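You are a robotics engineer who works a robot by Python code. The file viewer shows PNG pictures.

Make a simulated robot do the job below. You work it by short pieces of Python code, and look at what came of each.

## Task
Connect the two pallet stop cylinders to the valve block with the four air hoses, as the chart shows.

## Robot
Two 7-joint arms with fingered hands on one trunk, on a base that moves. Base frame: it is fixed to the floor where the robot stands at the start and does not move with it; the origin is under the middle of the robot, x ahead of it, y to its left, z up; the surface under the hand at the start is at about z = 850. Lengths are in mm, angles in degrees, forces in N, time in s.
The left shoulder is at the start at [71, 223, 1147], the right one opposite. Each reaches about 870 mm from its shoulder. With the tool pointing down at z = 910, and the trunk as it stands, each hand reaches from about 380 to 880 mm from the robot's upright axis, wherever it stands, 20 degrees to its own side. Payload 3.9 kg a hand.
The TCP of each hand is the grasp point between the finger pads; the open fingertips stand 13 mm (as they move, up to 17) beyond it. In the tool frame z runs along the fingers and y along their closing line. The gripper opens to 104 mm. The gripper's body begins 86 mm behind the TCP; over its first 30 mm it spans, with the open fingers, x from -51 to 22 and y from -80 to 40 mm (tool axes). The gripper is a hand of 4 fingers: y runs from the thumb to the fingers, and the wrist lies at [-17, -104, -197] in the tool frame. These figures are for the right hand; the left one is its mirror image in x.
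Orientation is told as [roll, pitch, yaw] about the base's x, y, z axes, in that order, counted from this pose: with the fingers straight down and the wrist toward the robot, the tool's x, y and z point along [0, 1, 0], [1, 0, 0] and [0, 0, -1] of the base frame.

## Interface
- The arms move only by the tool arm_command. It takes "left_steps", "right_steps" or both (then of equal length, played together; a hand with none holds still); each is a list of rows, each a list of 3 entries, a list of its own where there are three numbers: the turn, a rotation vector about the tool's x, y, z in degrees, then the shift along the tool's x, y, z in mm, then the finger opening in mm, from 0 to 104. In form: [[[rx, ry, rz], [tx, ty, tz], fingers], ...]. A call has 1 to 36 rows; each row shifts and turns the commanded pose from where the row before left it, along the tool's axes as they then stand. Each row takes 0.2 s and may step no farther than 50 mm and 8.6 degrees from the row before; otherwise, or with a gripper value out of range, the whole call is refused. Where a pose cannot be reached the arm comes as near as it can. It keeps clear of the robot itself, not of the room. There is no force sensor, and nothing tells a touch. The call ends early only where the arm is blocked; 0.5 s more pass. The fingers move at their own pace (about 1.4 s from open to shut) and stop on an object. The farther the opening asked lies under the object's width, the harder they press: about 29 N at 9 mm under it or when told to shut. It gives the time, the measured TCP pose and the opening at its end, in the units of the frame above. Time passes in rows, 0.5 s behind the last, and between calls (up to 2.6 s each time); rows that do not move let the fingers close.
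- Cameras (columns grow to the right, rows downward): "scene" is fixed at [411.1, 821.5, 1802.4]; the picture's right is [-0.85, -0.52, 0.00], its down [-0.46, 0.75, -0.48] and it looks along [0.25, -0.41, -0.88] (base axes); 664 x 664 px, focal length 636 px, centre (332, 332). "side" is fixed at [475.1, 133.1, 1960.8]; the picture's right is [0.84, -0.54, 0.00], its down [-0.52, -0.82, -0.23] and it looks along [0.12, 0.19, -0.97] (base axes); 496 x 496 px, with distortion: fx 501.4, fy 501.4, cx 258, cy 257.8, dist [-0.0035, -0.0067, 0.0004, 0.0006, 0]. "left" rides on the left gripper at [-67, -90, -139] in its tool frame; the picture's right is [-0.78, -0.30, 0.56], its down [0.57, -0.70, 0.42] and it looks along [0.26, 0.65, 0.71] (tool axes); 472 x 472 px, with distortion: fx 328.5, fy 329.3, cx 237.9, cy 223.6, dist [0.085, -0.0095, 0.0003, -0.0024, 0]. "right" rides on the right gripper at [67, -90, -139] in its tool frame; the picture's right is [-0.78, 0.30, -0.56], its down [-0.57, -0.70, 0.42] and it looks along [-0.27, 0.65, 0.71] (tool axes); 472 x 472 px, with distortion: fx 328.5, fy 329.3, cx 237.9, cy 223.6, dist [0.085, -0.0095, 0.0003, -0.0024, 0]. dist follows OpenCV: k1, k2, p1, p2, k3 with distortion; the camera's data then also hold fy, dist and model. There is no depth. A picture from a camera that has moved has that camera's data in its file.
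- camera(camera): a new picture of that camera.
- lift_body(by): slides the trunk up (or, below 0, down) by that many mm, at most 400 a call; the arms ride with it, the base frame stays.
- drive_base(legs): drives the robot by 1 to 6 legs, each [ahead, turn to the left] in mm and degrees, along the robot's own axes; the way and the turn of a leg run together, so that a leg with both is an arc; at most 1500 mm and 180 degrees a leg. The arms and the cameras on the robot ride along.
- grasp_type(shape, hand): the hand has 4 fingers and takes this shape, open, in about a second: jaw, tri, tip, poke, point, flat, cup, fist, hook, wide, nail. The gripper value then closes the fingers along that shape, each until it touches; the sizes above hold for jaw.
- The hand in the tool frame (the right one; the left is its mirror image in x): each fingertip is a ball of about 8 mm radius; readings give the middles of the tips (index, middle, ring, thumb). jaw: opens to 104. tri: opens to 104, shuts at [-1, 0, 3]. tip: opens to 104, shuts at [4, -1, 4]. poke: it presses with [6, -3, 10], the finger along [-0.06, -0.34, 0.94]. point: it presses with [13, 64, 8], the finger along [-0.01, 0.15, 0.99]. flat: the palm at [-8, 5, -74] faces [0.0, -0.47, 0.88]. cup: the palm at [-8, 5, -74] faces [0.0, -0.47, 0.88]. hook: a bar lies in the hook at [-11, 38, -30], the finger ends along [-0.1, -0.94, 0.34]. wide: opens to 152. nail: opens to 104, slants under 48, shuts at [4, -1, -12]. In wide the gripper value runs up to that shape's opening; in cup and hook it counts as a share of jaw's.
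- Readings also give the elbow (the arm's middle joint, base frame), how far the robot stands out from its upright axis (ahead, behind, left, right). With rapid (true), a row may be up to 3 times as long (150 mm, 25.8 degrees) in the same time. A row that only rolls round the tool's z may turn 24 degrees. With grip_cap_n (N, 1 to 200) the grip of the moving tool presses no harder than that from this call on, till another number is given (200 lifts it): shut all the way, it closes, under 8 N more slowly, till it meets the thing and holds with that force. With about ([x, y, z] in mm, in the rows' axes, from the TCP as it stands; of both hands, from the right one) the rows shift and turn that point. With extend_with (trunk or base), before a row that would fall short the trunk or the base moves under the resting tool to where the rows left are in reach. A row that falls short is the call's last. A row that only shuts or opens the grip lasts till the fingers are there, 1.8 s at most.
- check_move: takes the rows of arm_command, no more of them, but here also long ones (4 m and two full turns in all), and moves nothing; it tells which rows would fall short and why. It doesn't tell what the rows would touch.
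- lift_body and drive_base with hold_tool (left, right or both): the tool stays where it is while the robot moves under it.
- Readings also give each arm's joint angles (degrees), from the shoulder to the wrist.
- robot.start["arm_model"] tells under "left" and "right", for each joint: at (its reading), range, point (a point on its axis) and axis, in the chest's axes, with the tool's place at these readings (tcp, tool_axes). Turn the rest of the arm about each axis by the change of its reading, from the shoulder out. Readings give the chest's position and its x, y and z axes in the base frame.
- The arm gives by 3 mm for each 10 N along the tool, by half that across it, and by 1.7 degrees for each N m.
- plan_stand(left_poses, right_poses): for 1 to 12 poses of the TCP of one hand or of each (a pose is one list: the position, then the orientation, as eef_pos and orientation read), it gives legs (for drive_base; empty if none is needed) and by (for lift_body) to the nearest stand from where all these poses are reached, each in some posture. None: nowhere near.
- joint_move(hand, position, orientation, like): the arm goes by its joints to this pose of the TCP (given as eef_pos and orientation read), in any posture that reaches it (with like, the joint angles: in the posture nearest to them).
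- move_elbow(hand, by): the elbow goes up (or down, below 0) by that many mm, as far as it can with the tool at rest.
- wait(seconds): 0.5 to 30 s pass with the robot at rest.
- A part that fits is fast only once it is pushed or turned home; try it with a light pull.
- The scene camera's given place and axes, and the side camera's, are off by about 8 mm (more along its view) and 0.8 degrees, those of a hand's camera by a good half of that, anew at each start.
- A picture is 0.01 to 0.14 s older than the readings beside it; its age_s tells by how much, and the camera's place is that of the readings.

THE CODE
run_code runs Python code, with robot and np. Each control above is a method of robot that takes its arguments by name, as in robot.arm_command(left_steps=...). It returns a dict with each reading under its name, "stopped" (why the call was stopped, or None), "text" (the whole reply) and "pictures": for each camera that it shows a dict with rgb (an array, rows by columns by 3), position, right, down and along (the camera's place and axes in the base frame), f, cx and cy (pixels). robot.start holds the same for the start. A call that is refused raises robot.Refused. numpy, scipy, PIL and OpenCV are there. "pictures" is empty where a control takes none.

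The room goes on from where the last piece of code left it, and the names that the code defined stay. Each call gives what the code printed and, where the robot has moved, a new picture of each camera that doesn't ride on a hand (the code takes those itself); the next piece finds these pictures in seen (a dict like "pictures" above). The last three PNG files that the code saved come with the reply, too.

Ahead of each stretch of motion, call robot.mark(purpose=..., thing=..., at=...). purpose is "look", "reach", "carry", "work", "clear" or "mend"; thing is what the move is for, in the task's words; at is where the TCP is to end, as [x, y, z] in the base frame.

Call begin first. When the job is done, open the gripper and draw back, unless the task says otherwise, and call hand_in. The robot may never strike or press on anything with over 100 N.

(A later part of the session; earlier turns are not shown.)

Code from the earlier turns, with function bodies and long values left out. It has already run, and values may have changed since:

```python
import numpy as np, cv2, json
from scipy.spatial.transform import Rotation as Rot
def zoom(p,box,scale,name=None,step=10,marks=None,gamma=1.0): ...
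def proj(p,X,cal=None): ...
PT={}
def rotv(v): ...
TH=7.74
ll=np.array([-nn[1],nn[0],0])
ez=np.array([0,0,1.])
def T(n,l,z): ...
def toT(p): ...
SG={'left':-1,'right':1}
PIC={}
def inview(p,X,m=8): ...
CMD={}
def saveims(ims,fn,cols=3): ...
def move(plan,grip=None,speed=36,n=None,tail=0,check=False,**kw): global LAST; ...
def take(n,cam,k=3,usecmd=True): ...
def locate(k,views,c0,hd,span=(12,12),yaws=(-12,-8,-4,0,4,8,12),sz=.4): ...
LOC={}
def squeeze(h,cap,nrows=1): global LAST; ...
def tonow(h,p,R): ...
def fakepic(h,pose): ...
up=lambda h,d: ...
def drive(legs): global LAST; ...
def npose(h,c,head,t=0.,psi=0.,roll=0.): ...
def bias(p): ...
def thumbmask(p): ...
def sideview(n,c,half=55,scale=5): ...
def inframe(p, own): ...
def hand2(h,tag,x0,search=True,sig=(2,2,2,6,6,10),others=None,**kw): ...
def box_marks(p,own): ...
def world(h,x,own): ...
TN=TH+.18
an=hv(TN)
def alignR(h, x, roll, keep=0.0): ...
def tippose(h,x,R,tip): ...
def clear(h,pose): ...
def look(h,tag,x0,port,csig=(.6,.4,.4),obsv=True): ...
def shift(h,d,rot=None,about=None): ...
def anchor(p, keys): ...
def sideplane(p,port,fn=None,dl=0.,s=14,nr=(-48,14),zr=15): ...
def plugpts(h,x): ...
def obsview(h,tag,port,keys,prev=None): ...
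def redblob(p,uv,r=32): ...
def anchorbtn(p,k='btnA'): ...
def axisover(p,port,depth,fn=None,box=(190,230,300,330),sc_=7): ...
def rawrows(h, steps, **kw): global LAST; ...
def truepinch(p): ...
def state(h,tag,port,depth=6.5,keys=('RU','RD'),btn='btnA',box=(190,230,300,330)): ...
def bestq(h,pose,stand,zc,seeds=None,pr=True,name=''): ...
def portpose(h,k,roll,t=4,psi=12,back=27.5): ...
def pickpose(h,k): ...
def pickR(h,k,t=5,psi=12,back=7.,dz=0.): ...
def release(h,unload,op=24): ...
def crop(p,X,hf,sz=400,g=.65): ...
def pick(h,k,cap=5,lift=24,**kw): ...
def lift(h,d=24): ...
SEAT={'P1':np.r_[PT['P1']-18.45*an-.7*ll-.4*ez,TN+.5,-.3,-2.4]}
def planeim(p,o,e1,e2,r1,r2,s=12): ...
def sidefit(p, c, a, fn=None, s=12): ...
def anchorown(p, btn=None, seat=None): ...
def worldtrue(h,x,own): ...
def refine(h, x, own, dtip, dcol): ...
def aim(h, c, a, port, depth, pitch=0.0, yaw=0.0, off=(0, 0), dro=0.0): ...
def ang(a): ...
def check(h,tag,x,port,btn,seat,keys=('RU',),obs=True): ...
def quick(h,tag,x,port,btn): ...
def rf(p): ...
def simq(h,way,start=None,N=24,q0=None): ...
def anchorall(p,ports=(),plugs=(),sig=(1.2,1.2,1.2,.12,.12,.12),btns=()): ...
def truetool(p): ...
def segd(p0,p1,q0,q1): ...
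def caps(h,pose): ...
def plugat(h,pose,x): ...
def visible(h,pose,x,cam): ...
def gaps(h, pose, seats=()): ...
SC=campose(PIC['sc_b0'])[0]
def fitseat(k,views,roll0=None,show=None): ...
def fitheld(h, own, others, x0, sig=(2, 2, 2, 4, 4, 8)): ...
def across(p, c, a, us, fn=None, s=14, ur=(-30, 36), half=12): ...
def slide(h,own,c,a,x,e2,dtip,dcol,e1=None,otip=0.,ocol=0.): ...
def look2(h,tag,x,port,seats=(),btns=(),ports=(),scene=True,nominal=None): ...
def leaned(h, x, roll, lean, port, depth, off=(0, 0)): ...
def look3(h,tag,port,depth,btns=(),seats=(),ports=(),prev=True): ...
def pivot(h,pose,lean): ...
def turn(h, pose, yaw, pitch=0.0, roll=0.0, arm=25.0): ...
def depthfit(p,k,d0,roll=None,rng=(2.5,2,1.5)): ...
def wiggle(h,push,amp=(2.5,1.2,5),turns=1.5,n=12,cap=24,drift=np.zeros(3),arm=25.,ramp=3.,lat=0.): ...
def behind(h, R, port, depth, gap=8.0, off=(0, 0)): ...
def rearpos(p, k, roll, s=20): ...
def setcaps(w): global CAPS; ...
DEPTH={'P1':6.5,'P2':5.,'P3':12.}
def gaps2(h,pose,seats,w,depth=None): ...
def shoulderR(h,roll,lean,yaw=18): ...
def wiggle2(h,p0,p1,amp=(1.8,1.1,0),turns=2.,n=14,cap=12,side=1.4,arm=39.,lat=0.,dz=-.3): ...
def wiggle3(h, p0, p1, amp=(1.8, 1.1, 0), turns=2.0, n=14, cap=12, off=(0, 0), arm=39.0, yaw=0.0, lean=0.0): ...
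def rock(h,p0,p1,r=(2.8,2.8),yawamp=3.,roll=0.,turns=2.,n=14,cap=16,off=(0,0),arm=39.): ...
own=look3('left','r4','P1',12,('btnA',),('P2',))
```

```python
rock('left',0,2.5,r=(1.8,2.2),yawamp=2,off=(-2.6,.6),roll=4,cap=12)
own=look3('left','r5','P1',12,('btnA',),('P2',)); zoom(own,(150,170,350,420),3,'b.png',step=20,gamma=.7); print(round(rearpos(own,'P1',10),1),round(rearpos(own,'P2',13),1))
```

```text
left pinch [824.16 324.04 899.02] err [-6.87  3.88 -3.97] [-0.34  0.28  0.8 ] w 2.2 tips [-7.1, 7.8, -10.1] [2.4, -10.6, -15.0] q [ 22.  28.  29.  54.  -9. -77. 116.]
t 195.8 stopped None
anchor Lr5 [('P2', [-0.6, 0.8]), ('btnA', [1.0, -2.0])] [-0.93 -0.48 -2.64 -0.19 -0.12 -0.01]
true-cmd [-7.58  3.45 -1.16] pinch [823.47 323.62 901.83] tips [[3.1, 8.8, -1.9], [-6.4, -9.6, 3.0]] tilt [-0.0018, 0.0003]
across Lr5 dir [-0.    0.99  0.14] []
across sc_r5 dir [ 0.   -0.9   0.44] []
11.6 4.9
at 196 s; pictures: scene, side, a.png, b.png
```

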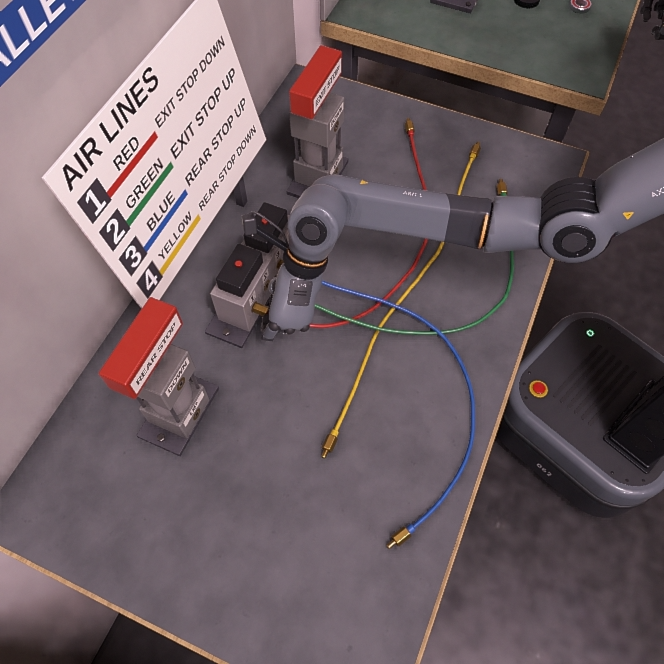

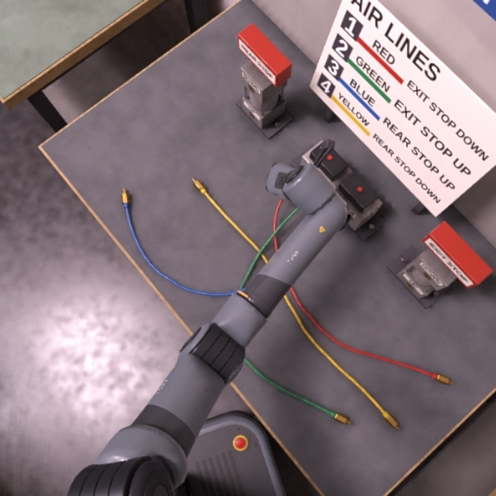

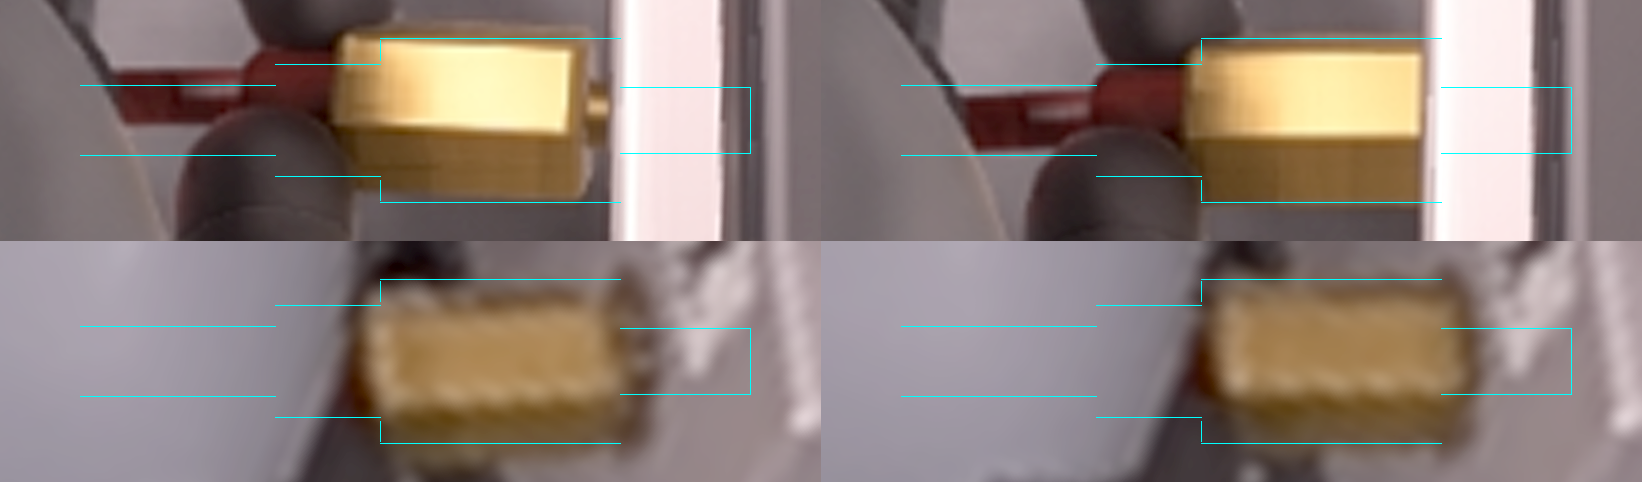

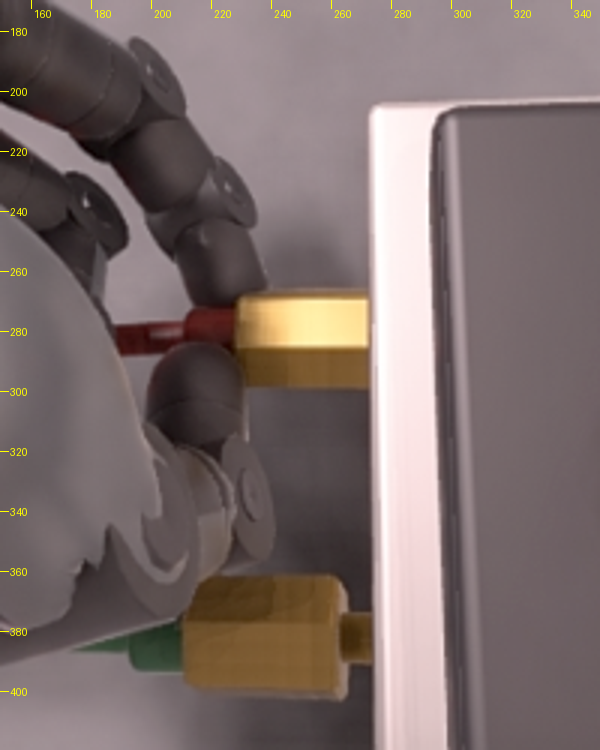

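```python
rock('left',1.2,1.2,r=(1.4,1.4),yawamp=1.5,off=(-.7,.3),roll=3,cap=12,turns=1,n=7)
own=look3('left','r6','P1',12,('btnA',),('P2',)); print(round(rearpos(own,'P1',10),1),round(rearpos(own,'P2',13),1))
for t in ('sc_r4','sc_r5','sc_r6'): print(t,[round(rearpos(PIC[t],k,r),1) for k,r in (('P1',10),('P2',13),('P3',10))])
print([round(rearpos(PIC['sc_b13'],k,r),1) for k,r in (('P1',0),('P2',13),('P3',10))])
```

```text
left pinch [824.39 323.65 899.54] err [-7.91  4.26 -3.77] [-0.09  0.65  0.83] w 2.2 tips [-7.1, 7.8, -10.1] [2.3, -10.1, -15.0] q [ 23.  28.  29.  54.  -9. -77. 116.]
t 197.4 stopped None
anchor Lr6 [('P2', [-0.6, 0.7]), ('btnA', [1.1, -1.6])] [-0.74 -0.01 -2.74 -0.17 -0.11  0.01]
true-cmd [-8.69  3.7  -0.98] pinch [823.63 323.14 902.33] tips [[3.1, 8.8, -1.9], [-6.3, -9.1, 3.0]] tilt [-0.0019, 0.0003]
across Lr6 dir [-0.    0.99  0.15] []
across sc_r6 dir [ 0.   -0.9   0.44] []
11.9 5.0
sc_r4 [np.float64(7.3), np.float64(13.7), np.float64(12.8)]
sc_r5 [np.float64(10.6), np.float64(16.6), np.float64(8.3)]
sc_r6 [np.float64(10.8), np.float64(16.7), np.float64(5.0)]
[np.float64(4.9), np.float64(3.5), np.float64(10.4)]
at 197 s; pictures: scene, side, a.png
```

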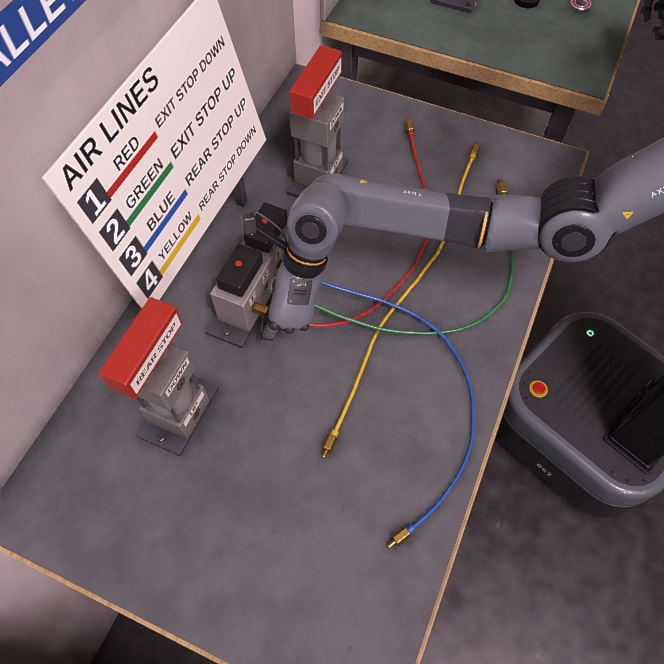

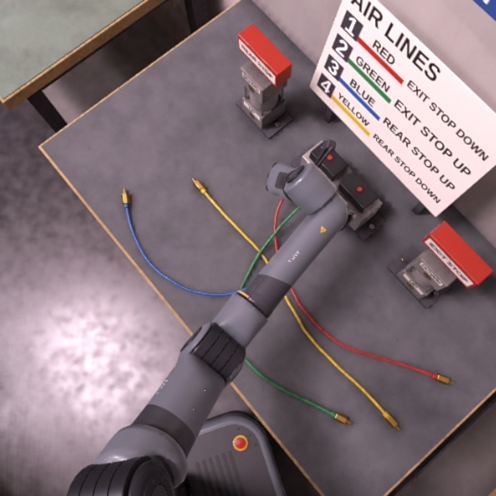

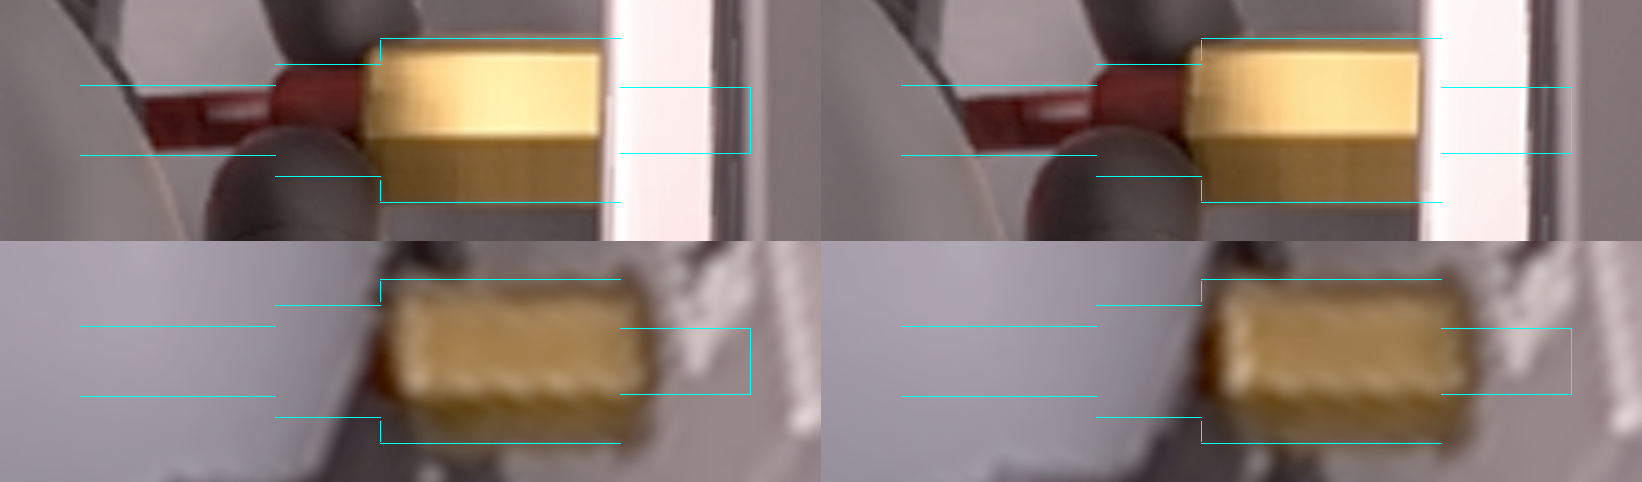

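```python
robot.mark(purpose='work',thing='light pull on the red hose in valve port 1',at=list(CMD['left'][0]-13*an))
move({'left':[shift('left',-13*an+4.6*ll-1.0*ez)]},n=3)
own=look3('left','r7','P1',12,('btnA',),('P2',)); d1=rearpos(own,'P1',10); print(round(d1,1),round(rearpos(own,'P2',13),1))
if d1>11.3:
    DEPTH['P1']=12.; SEAT['P1']=np.r_[PT['P1']-13*an,TN,.3,10]
    pc,Rc_=CMD['left']; pc=pc+2.2*an-.9*ll
    RG=shoulderR('left',1,30,20); tg=behind('left',RG,'P2',5,9,(-1.2,-1.2))
    robot.mark(purpose='clear',thing='red hose plug in valve port 1',at=list(pc-Rc_[:,2]*24))
    rawrows('left',[((pc-1*an,Rc_),0),((pc-2*an,Rc_),17)])
    robot.mark(purpose='mend',thing='green hose plug, not yet home in valve port 2',at=list(tg[0]))
    move({'left':[(pc-Rc_[:,2]*24-3*an,Rc_),behind('left',shoulderR('left',7,28,21),'P2',5,22,(22,30)),(tg[0]-RG[:,2]*25,RG)]},grip={'left':17},n=7)
    own=take('Lg20','left',5,usecmd=False); zoom(own,(0,0,472,472),1.6,'b.png',step=50,gamma=.7,marks=[proj(own,X) for X in [PT[k] for k in ('btnA','btnB','VFL')]+[SEAT[k][:3] for k in ('P1','P2','P3')] if inview(own,X)])
```

```text
left pinch [822.73 323.69 899.93] err [ 3.48 -0.29 -2.37] [-0.07  0.22  0.06] w 0.9 tips [-9.0, 6.6, -10.0] [0.3, -11.4, -14.4] q [ 21.  27.  30.  57.  -9. -78. 114.]
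t 198.5 stopped None
anchor Lr7 [('P2', [-0.7, 0.2]), ('btnA', [1.5, -0.5])] [-0.59 -0.29 -2.6  -0.05 -0.11  0.07]
true-cmd [ 2.25 -0.01 -0.13] pinch [821.52 323.97 902.17] tips [[5.0, 7.6, -2.0], [-4.3, -10.4, 2.4]] tilt [0.0012, 0.0004]
across Lr7 dir [-0.    0.99  0.15] []
across sc_r7 dir [ 0.   -0.9   0.44] []
11.9 5.2
left pinch [818.48 323.14 899.73] err [-0.93  0.08 -2.57] [-0.02  0.14  0.4 ] w 19.0 tips [-9.0, 15.9, -11.7] [-0.5, -16.4, -12.6] q [ 21.  27.  29.  58.  -9. -78. 115.]
t 199.9 stopped None
left pinch [796.68 280.6  919.44] err [-0.81  2.44 -2.12] [-0.21  0.2   0.18] w 18.9 tips [-9.0, 15.9, -11.7] [-0.5, -16.4, -12.6] q [ 11.  18.  23.  76. -21. -79. 121.]
t 202.2 stopped None
at 202 s; pictures: scene, side, a.png, b.png
```

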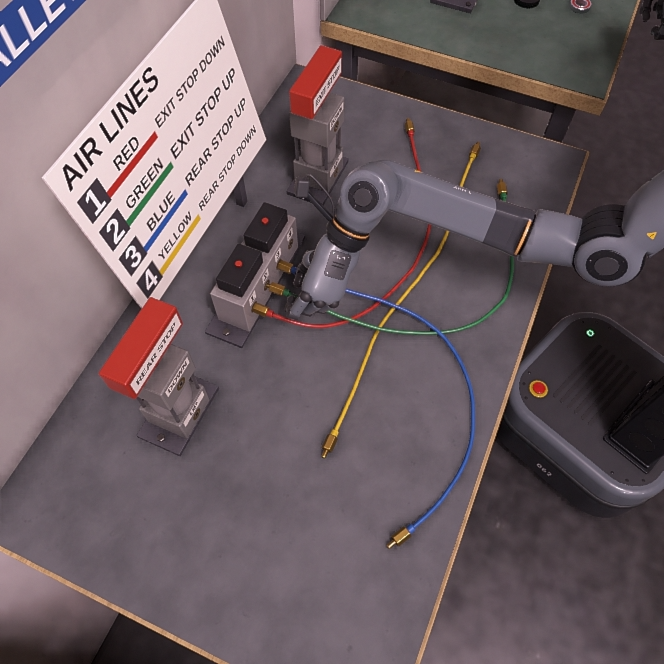

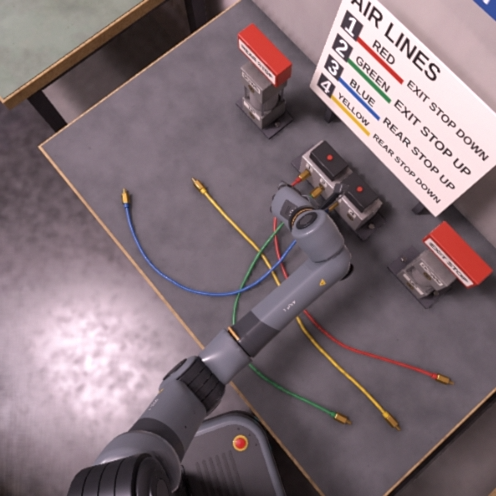

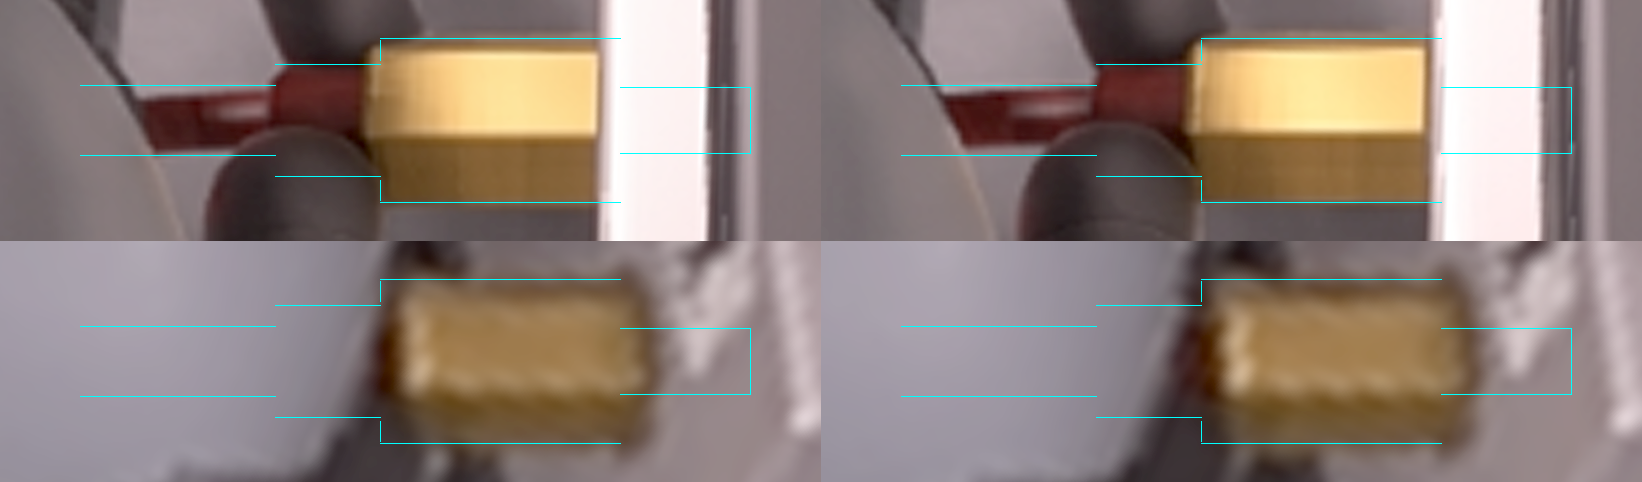

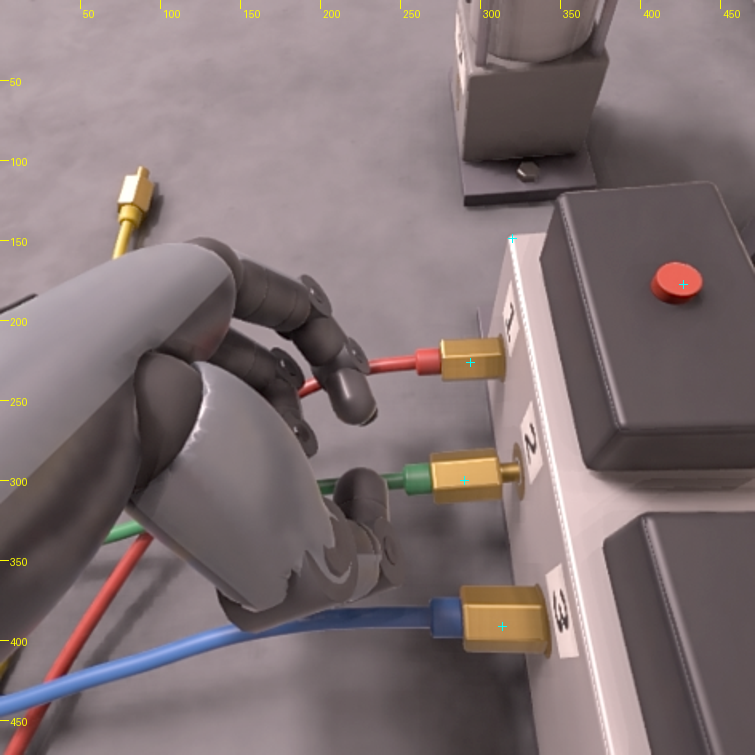

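```python
own=PIC['Lg20']
for seats,btns in ((('P1','P2','P3'),()),(('P1','P3'),()),(('P1','P2','P3'),('btnA',))):
    anchorall(own,(),seats,btns=btns,sig=(1.5,1.5,1.5,.15,.15,.15)); tt=truetool(own); print('   true-cmd',toT(tt[0]-CMD['left'][0]),'true-read',toT(tt[0]-own['tool'][0]))
ims=[across(own,PT[k]+(DEPTH[k]-25)*an,an,(),s=10,ur=(-50,32))[0] for k in ('P1','P2','P3')]; saveims(ims,'a.png',1)
print([round(rearpos(own,k,10),1) for k in ('P1','P2','P3')])
```

```text
anchor Lg20 [('P1', [-0.0, 0.5]), ('P2', [-0.8, -0.6]), ('P3', [0.7, 0.2])] [-0.27  1.47 -0.75 -0.08 -0.04 -0.04]
   true-cmd [-1.09  1.37 -2.48] true-read [-0.4  -1.91 -0.15]
anchor Lg20 [('P1', [-0.4, 0.1]), ('P3', [0.3, 0.0])] [-0.05  1.72 -0.48 -0.07 -0.03 -0.04]
   true-cmd [-0.86  1.32 -2.85] true-read [-0.17 -1.96 -0.52]
anchor Lg20 [('P1', [-0.3, 1.3]), ('P2', [-0.9, -0.2]), ('P3', [0.3, -0.2]), ('btnA', [2.0, -1.4])] [-0.29  0.85 -2.29 -0.1  -0.07  0.02]
   true-cmd [-1.12  1.08 -0.84] true-read [-0.43 -2.2   1.49]
across Lg20 dir [-0.    0.87  0.49] []
across Lg20 dir [-0.    0.95  0.3 ] []
across Lg20 dir [-0.    1.    0.07] []
[np.float64(13.2), np.float64(4.5), np.float64(11.4)]
at 202 s; pictures: a.png
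```

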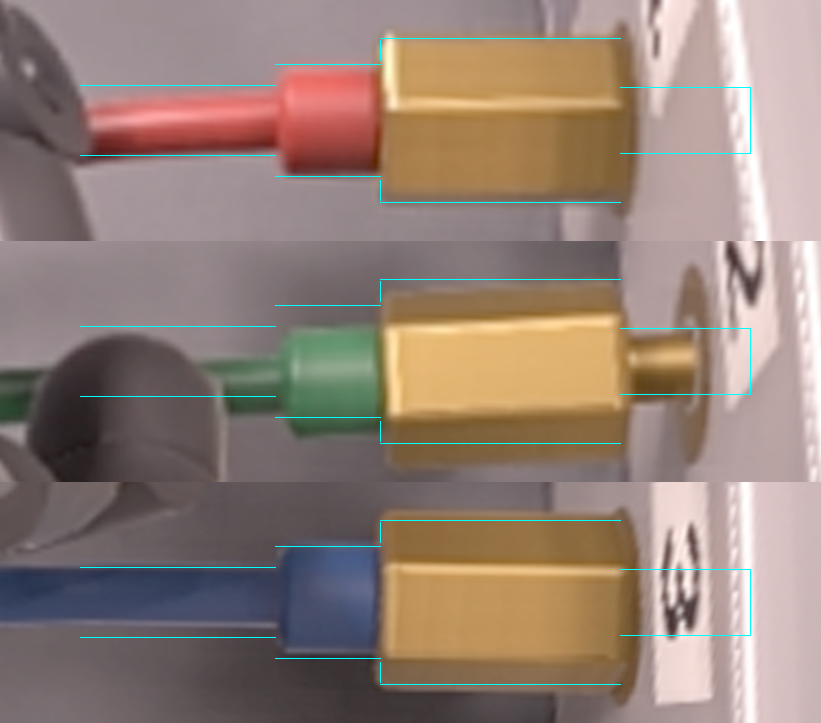

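```python
anchorall(own,(),('P1','P2','P3'),sig=(1.5,1.5,1.5,.15,.15,.15)); tt=truetool(own); CMD['left']=tt
tg=behind('left',RG,'P2',5,8,(-1.5,-1.3))
move({'left':[(tg[0]-RG[:,2]*10-1.0*an,RG),tg]},n=4)
squeeze('left',12)
def look4(h,tag,port,seats,depth=12,prev=True,ports=(),roll=10,box=(150,170,350,420)):
    own=look3(h,tag,port,depth,(),seats,ports,prev); zoom(own,box,3,'b.png',step=20,gamma=.7)
    print('depth',round(rearpos(own,port,roll),1),'refs',[round(rearpos(own,k,10),1) for k in seats],'scene',round(rearpos(PIC['sc_'+tag],port,roll)+1.5,1)); return own
own=look4('left','g21','P2',('P1','P3'),5,prev=False)
```

```text
anchor Lg20 [('P1', [-0.0, 0.5]), ('P2', [-0.8, -0.6]), ('P3', [0.7, 0.2])] [-0.27  1.47 -0.75 -0.08 -0.04 -0.04]
left pinch [812.61 277.57 900.62] err [1.74 0.08 0.83] [ 0.14 -0.29 -0.31] w 18.9 tips [-9.0, 15.9, -11.7] [-0.5, -16.4, -12.6] q [ 13.  19.  22.  69. -22. -75. 123.]
t 203.4 stopped None
left pinch [812.29 277.54 900.52] err [1.43 0.02 0.73] [ 0.05 -0.33 -0.31] w 6.0 tips [-7.9, 7.2, -12.0] [-0.3, -14.0, -13.1] q [ 13.  19.  22.  69. -22. -75. 123.]
t 204.9 stopped None
anchor Lg21 [('P1', [-0.3, 0.1]), ('P3', [0.2, -0.0])] [-0.8   0.51  0.11 -0.03 -0.06 -0.03]
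true-cmd [ 0.2   0.4  -0.11] pinch [811.08 277.9  899.68] tips [[3.9, 8.2, 0.0], [-3.7, -13.0, 1.1]] tilt [0.0, 0.0001]
across Lg21 dir [-0.    0.94  0.35] []
across sc_g21 dir [ 0.   -0.88  0.48] []
depth 5.1 refs [np.float64(13.3), np.float64(11.9)] scene 5.0
at 205 s; pictures: scene, side, a.png, b.png
```

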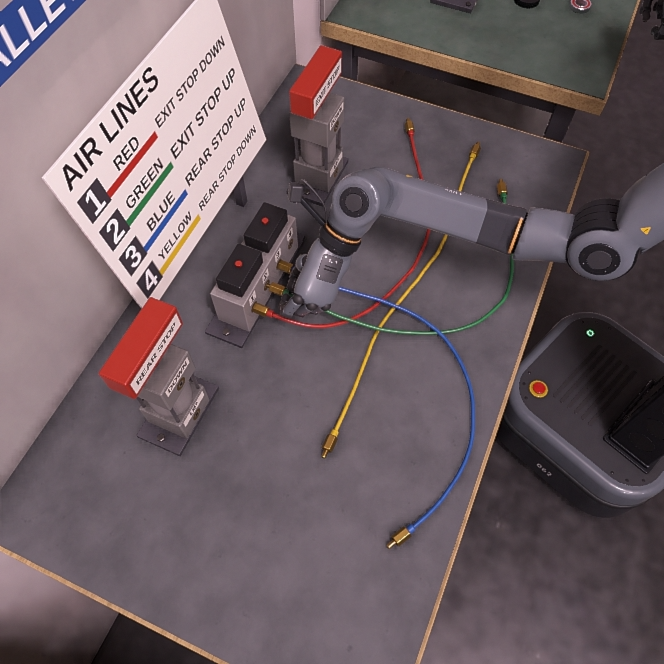

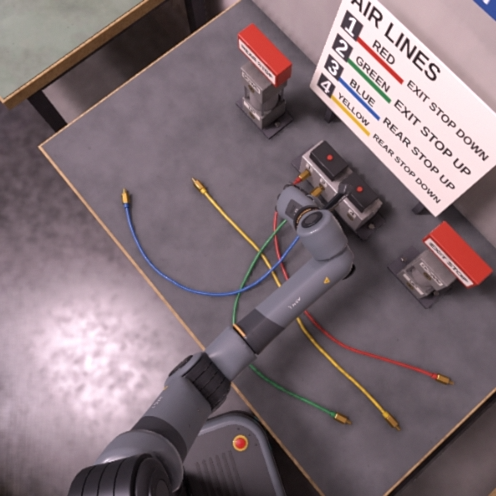

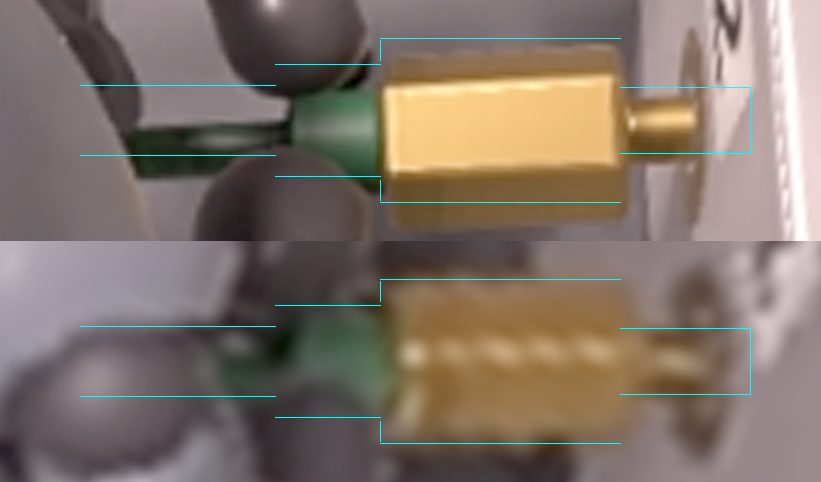

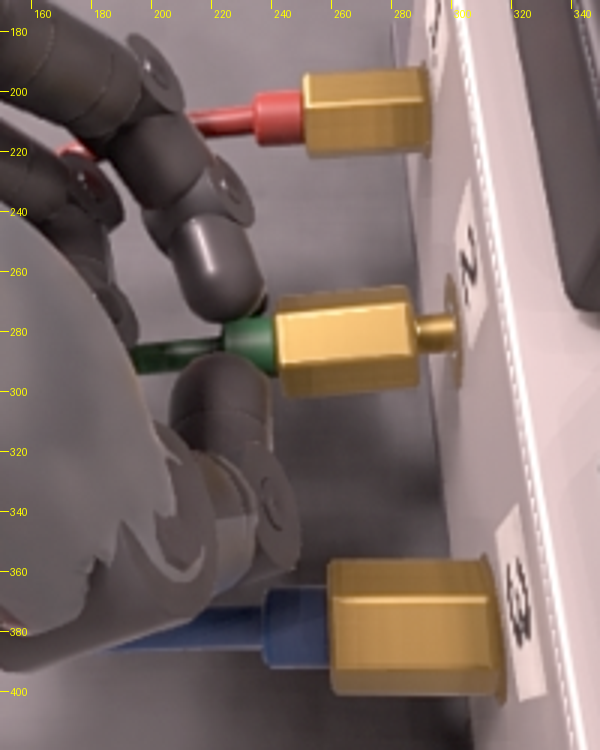

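```python
def press(h,prof,n,r=(1.9,1.9),yawamp=2.,roll=4.,turns=2.,cap=12):
    # prof: list of (s, forward, l, z) knots relative to the present pose; a circling rock is laid over it
    base=CMD[h]; K=np.array([(0,0,0,0)]+list(prof),float); st=[]
    for i in range(1,n+1):
        s=i/n; e=min(1,n*s/3,n*(1-s)/3+1e-9); ph=2*np.pi*turns*s; f,l_,z_=[np.interp(s,K[:,0],K[:,j]) for j in (1,2,3)]
        p,R=turn(h,base,yawamp*e*np.cos(ph),0,roll*e*np.sin(ph+.8),0.)
        st.append(((p+f*an+l_*ll+z_*ez+e*(r[1]*np.sin(ph)*ez-r[0]*np.cos(ph)*ll),R),0))
    rawrows(h,st,grip_cap_n=cap)
robot.mark(purpose='work',thing='press the green hose plug home in valve port 2',at=list(CMD['left'][0]+17*an))
press('left',[(.12,2.5,1.2,1.7),(.35,8,-.8,2.1),(.9,13.5,-2.2,2.4),(1,13.5,-2.2,2.4)],16,turns=2.3,roll=3)
own=look4('left','g22','P2',('P1','P3'),12)
```

```text
left pinch [819.96 278.1  905.12] err [-4.41  2.86  2.93] [ 0.45 -0.25  0.21] w 4.0 tips [-8.4, 8.1, -10.9] [0.5, -11.8, -13.4] q [ 16.  20.  22.  66. -22. -75. 124.]
t 208.4 stopped None
anchor Lg22 [('P1', [-0.2, 0.6]), ('P3', [0.2, -0.3])] [-0.22  1.31  1.52 -0.09 -0.03 -0.03]
true-cmd [-5.47  2.49  0.25] pinch [818.9  277.74 902.45] tips [[4.4, 9.1, -1.1], [-4.5, -10.8, 1.4]] tilt [-0.0024, 0.0003]
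across Lg22 dir [-0.    0.94  0.35] []
across sc_g22 dir [ 0.   -0.88  0.48] []
depth 13.4 refs [np.float64(13.6), np.float64(11.7)] scene 12.0
at 208 s; pictures: scene, side, a.png, b.png
```

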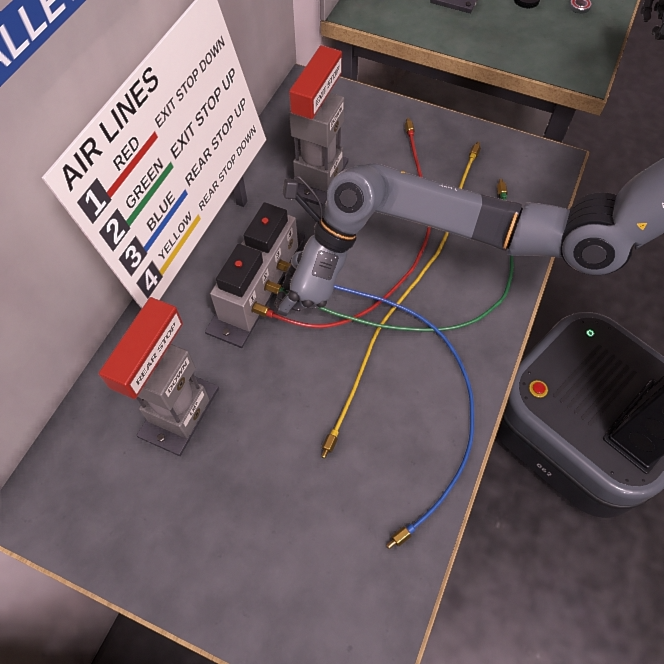

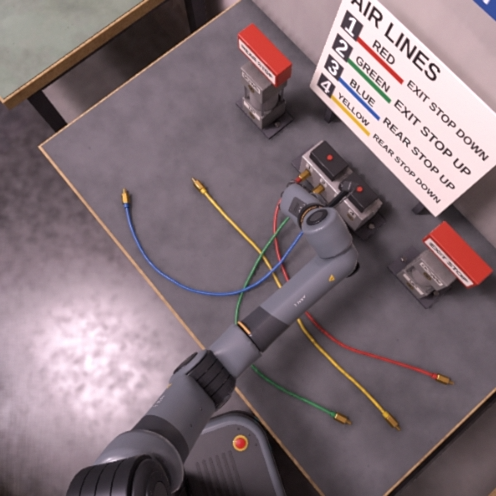

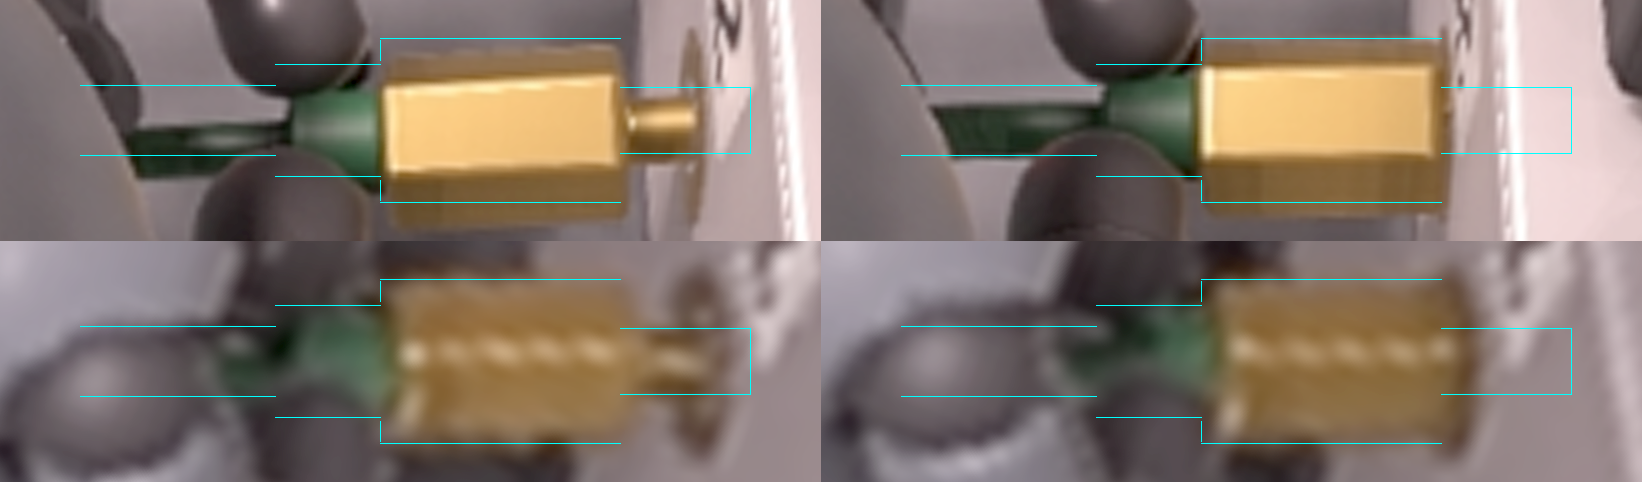

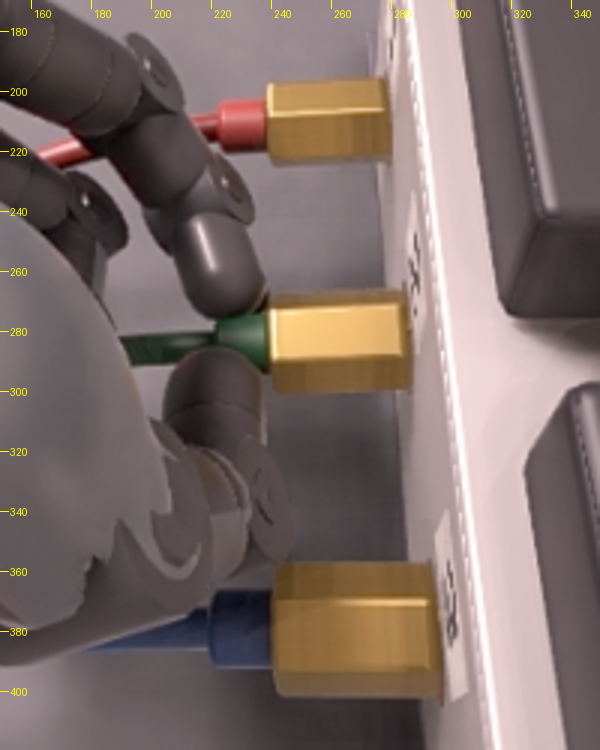

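```python
def pushpull(h,push,back,side,dz=0.,cap=12):
    p,R=CMD[h]; p1=p+push*an+SG[h]*.35*push*ll; p2=p-back*an-SG[h]*side*ll+dz*ez
    rawrows(h,[(((p+p1)/2,R),0),((p1,R),0),((p1+1e-3*an,R),0),((p1*.65+p2*.35,R),0),((p1*.25+p2*.75,R),0),((p2,R),0)],grip_cap_n=cap)
robot.mark(purpose='work',thing='last push and light pull on the green hose in valve port 2',at=list(CMD['left'][0]-9*an))
pushpull('left',2.5,9,3.6,-.3)
own=look4('left','g23','P2',('P1','P3'),12)
```

```text
left pinch [819.04 278.68 903.53] err [ 3.65 -0.18  1.63] [ 0.32 -0.2  -0.31] w 3.0 tips [-8.4, 8.1, -10.9] [0.3, -13.3, -12.6] q [ 15.  20.  22.  68. -22. -75. 123.]
t 210.1 stopped None
anchor Lg23 [('P1', [-0.1, 0.4]), ('P3', [0.1, -0.2])] [ 0.14  0.91  0.85 -0.06 -0.01 -0.02]
true-cmd [ 2.81 -1.15  0.34] pinch [818.2  277.73 902.24] tips [[4.4, 9.1, -1.1], [-4.3, -12.3, 0.6]] tilt [0.0004, -0.0002]
across Lg23 dir [-0.    0.94  0.35] []
across sc_g23 dir [ 0.   -0.88  0.48] []
depth 11.4 refs [np.float64(13.4), np.float64(11.8)] scene 12.2
at 210 s; pictures: scene, side, a.png, b.png
```

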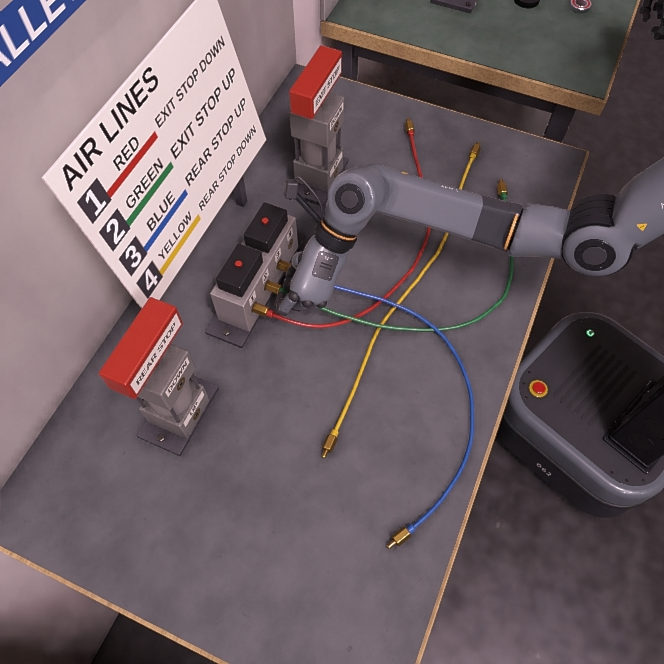

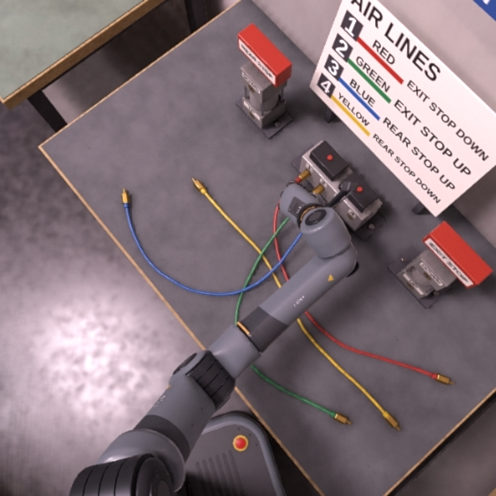

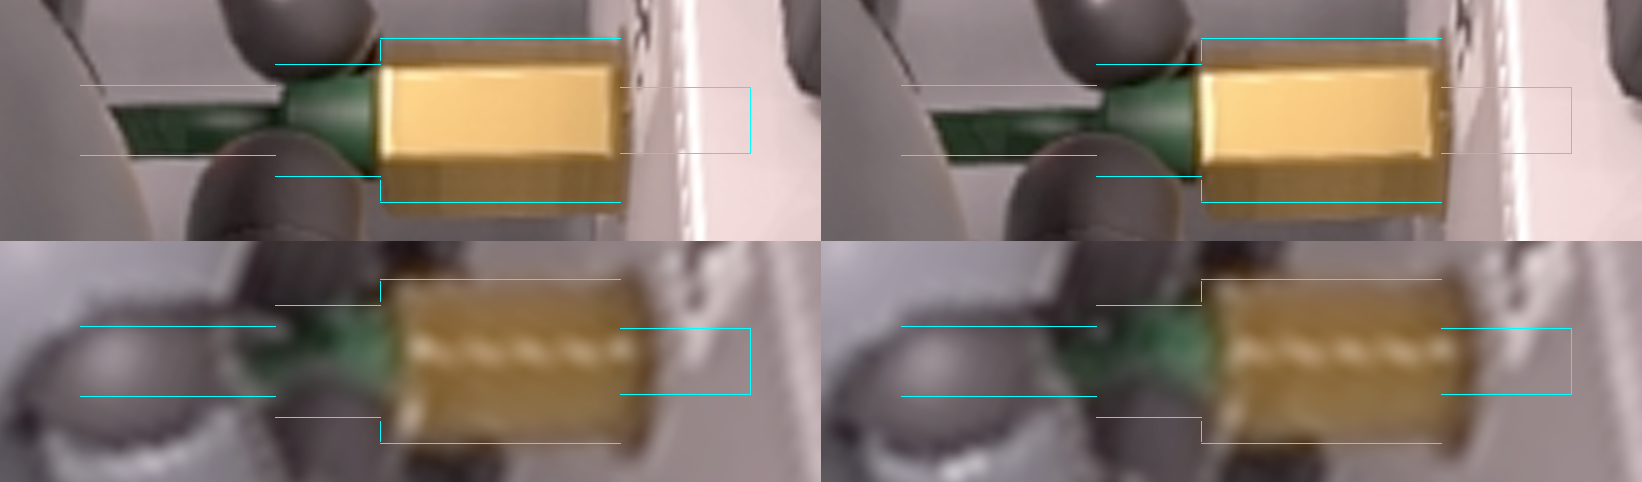

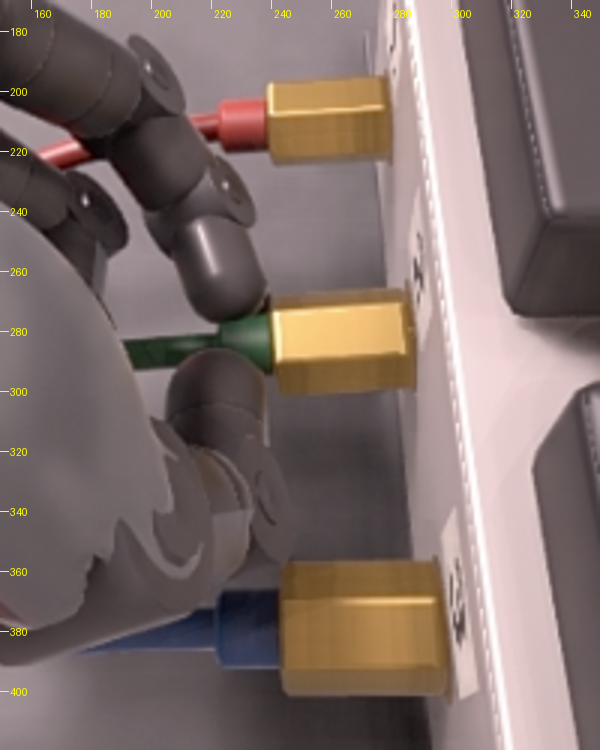

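```python
DEPTH['P2']=12.; SEAT['P2']=np.r_[PT['P2']-13*an,TN,.3,13]
sc=take('sc_y','scene',5); sd=take('sd_y','side',5)
ims=locate('yelR',[sc,sd],LOC['yelR'][:3],LOC['yelR'][3],span=(4,4),yaws=(-4,0,4)); saveims(ims,'a.png')
xn=np.array([6.5,-3.5,-2.,-16.5,1.5,14.])
def entry(h,x,roll,port,depth,pitch,yaw):
    R=rotv([0,0,yaw])@rotv(-pitch*ll)@alignR(h,x,roll); return tippose(h,x,R,PT[port]+depth*an)
for roll in (-8,-12,-16):
    print(roll,'entry',gaps2('left',entry('left',xn,roll,'P4',2.2,5,-1),('P3',),10),'home',gaps2('left',leaned('left',xn,roll,16,'P4',13.5),('P3',),8),'open',gaps2('left',leaned('left',xn,roll,16,'P4',12),('P3',),18))
print(visible('left',entry('left',xn,-12,'P4',-28,16,0),xn,SC))
pc,Rc_=CMD['left']; pc=pc+2.4*an-1.0*ll
wp=[(pc-Rc_[:,2]*28-3*an,Rc_),npose('left',T(740,170,975),TH-18,20,16),npose('left',T(655,-110,960),TH-70,8,12),pickR('left','yelR',dz=52,back=8),pickR('left','yelR',dz=28,back=8)]
sv=CMD['left']; CMD['left']=(pc,Rc_); move({'left':wp},grip={'left':26},speed=42,check=True); CMD['left']=sv
```

```text
yelR [ 633.13 -192.39  858.16] [-88.71  -0.1    0.23] [0.14 0.24 0.32 0.54 0.29 0.9 ]
-8 entry {'block': (9.3, 7), 'Ehead': (4.3, 10), 'chart': 37.3, 'P3': (0.8, 1)} home {'block': (3.1, 6), 'chart': 59.6, 'P3': (3.1, 1)} open {'block': (6.0, 5), 'chart': 61.1, 'P3': (0.7, 1)}
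-12 entry {'block': (10.9, 7), 'Ehi': (12.0, 10), 'Ehead': (3.1, 10), 'chart': 35.4, 'P3': (2.6, 1)} home {'block': (3.3, 6), 'chart': 58.1, 'P3': (4.9, 1)} open {'block': (6.1, 5), 'chart': 59.6, 'P3': (2.8, 1)}
-16 entry {'block': (12.3, 6), 'Ehi': (0.5, 10), 'Ehead': (2.3, 10), 'chart': 33.3, 'P3': (4.3, 1)} home {'block': (3.4, 6), 'chart': 56.4, 'P3': (6.7, 1)} open {'block': (6.2, 5), 'chart': 57.9, 'P3': (5.1, 1)}
[np.float64(14.9), np.float64(9.2), np.float64(2.6), np.float64(-5.0), np.float64(-3.6)]
21 rows every row is in reach
left fingertips at the last pose, as now bent (base frame): [[659.0, -97.0, 884.0], [642.0, -80.0, 929.0], [633.0, -62.0, 934.0], [637.0, -97.0, 886.0]]
at 210 s; pictures: scene, side, a.png
```

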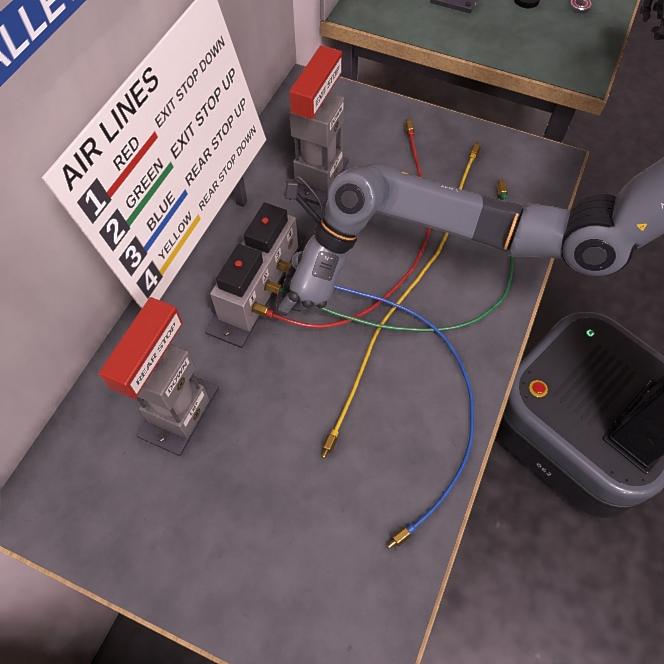

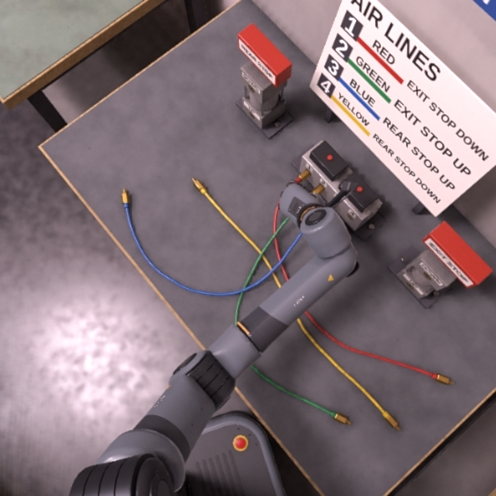

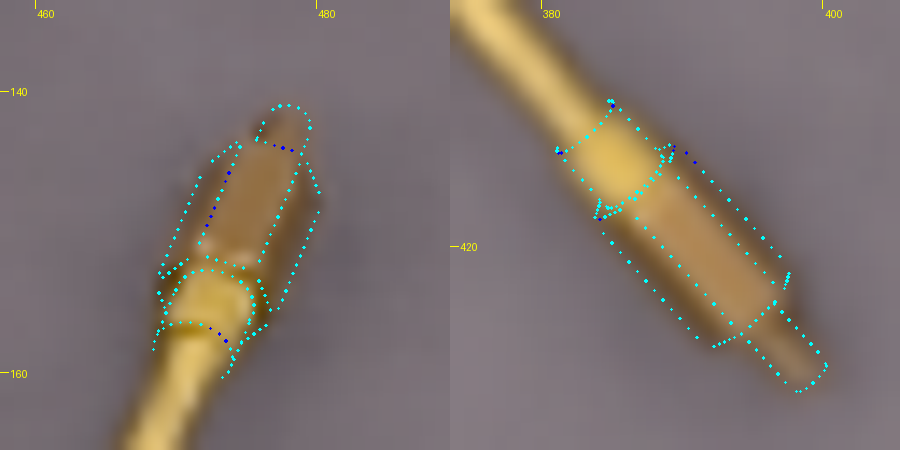

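```python
robot.mark(purpose='clear',thing='green hose plug in valve port 2',at=list(wp[0][0]))
rawrows('left',[((pc,Rc_),0),((pc-1.5*an,Rc_),16)])
robot.mark(purpose='reach',thing='yellow hose, right plug',at=list(pickR('left','yelR',back=8)[0]))
move({'left':wp},grip={'left':lambda u:16 if u<.12 else 26},speed=42)
own=take('Ly0','left',4,usecmd=False); anchorall(own,('EU','ED'),('yelR','redR')); tt=truetool(own); print('true-cmd',toT(tt[0]-CMD['left'][0]),'true-read',toT(tt[0]-own['tool'][0]),np.degrees(Rot.from_matrix(tt[1]@CMD['left'][1].T).as_rotvec()))
zoom(own,(0,0,472,472),1.6,'b.png',step=50,gamma=.7,marks=[proj(own,LOC['yelR'][:3])])
```

```text
left pinch [815.44 279.99 902.04] err [-0.91  2.12  0.13] [0.19 0.06 0.03] w 6.0 tips [-8.0, 10.8, -10.9] [0.2, -14.9, -13.3] q [ 15.  20.  22.  68. -22. -75. 123.]
t 211.0 stopped None
left pinch [ 632.36 -182.82  885.2 ] err [-0.57  1.62 -1.29] [ 0.19  0.03 -0.49] w 26.1 tips [-9.1, 19.6, -12.0] [-0.7, -22.3, -12.9] q [  0.  14. -36. 102. -22. -79.  76.]
t 216.4 stopped None
anchor Ly0 [('EU', [0.1, -0.1]), ('yelR', [-0.1, 0.2]), ('redR', [-0.1, 0.2])] [-0.35 -0.08  0.05  0.06  0.01  0.11]
true-cmd [-0.26  1.61 -0.81] true-read [0.33 0.25 0.25] [ 0.26  0.03 -0.51]
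at 216 s; pictures: scene, side, b.png
```

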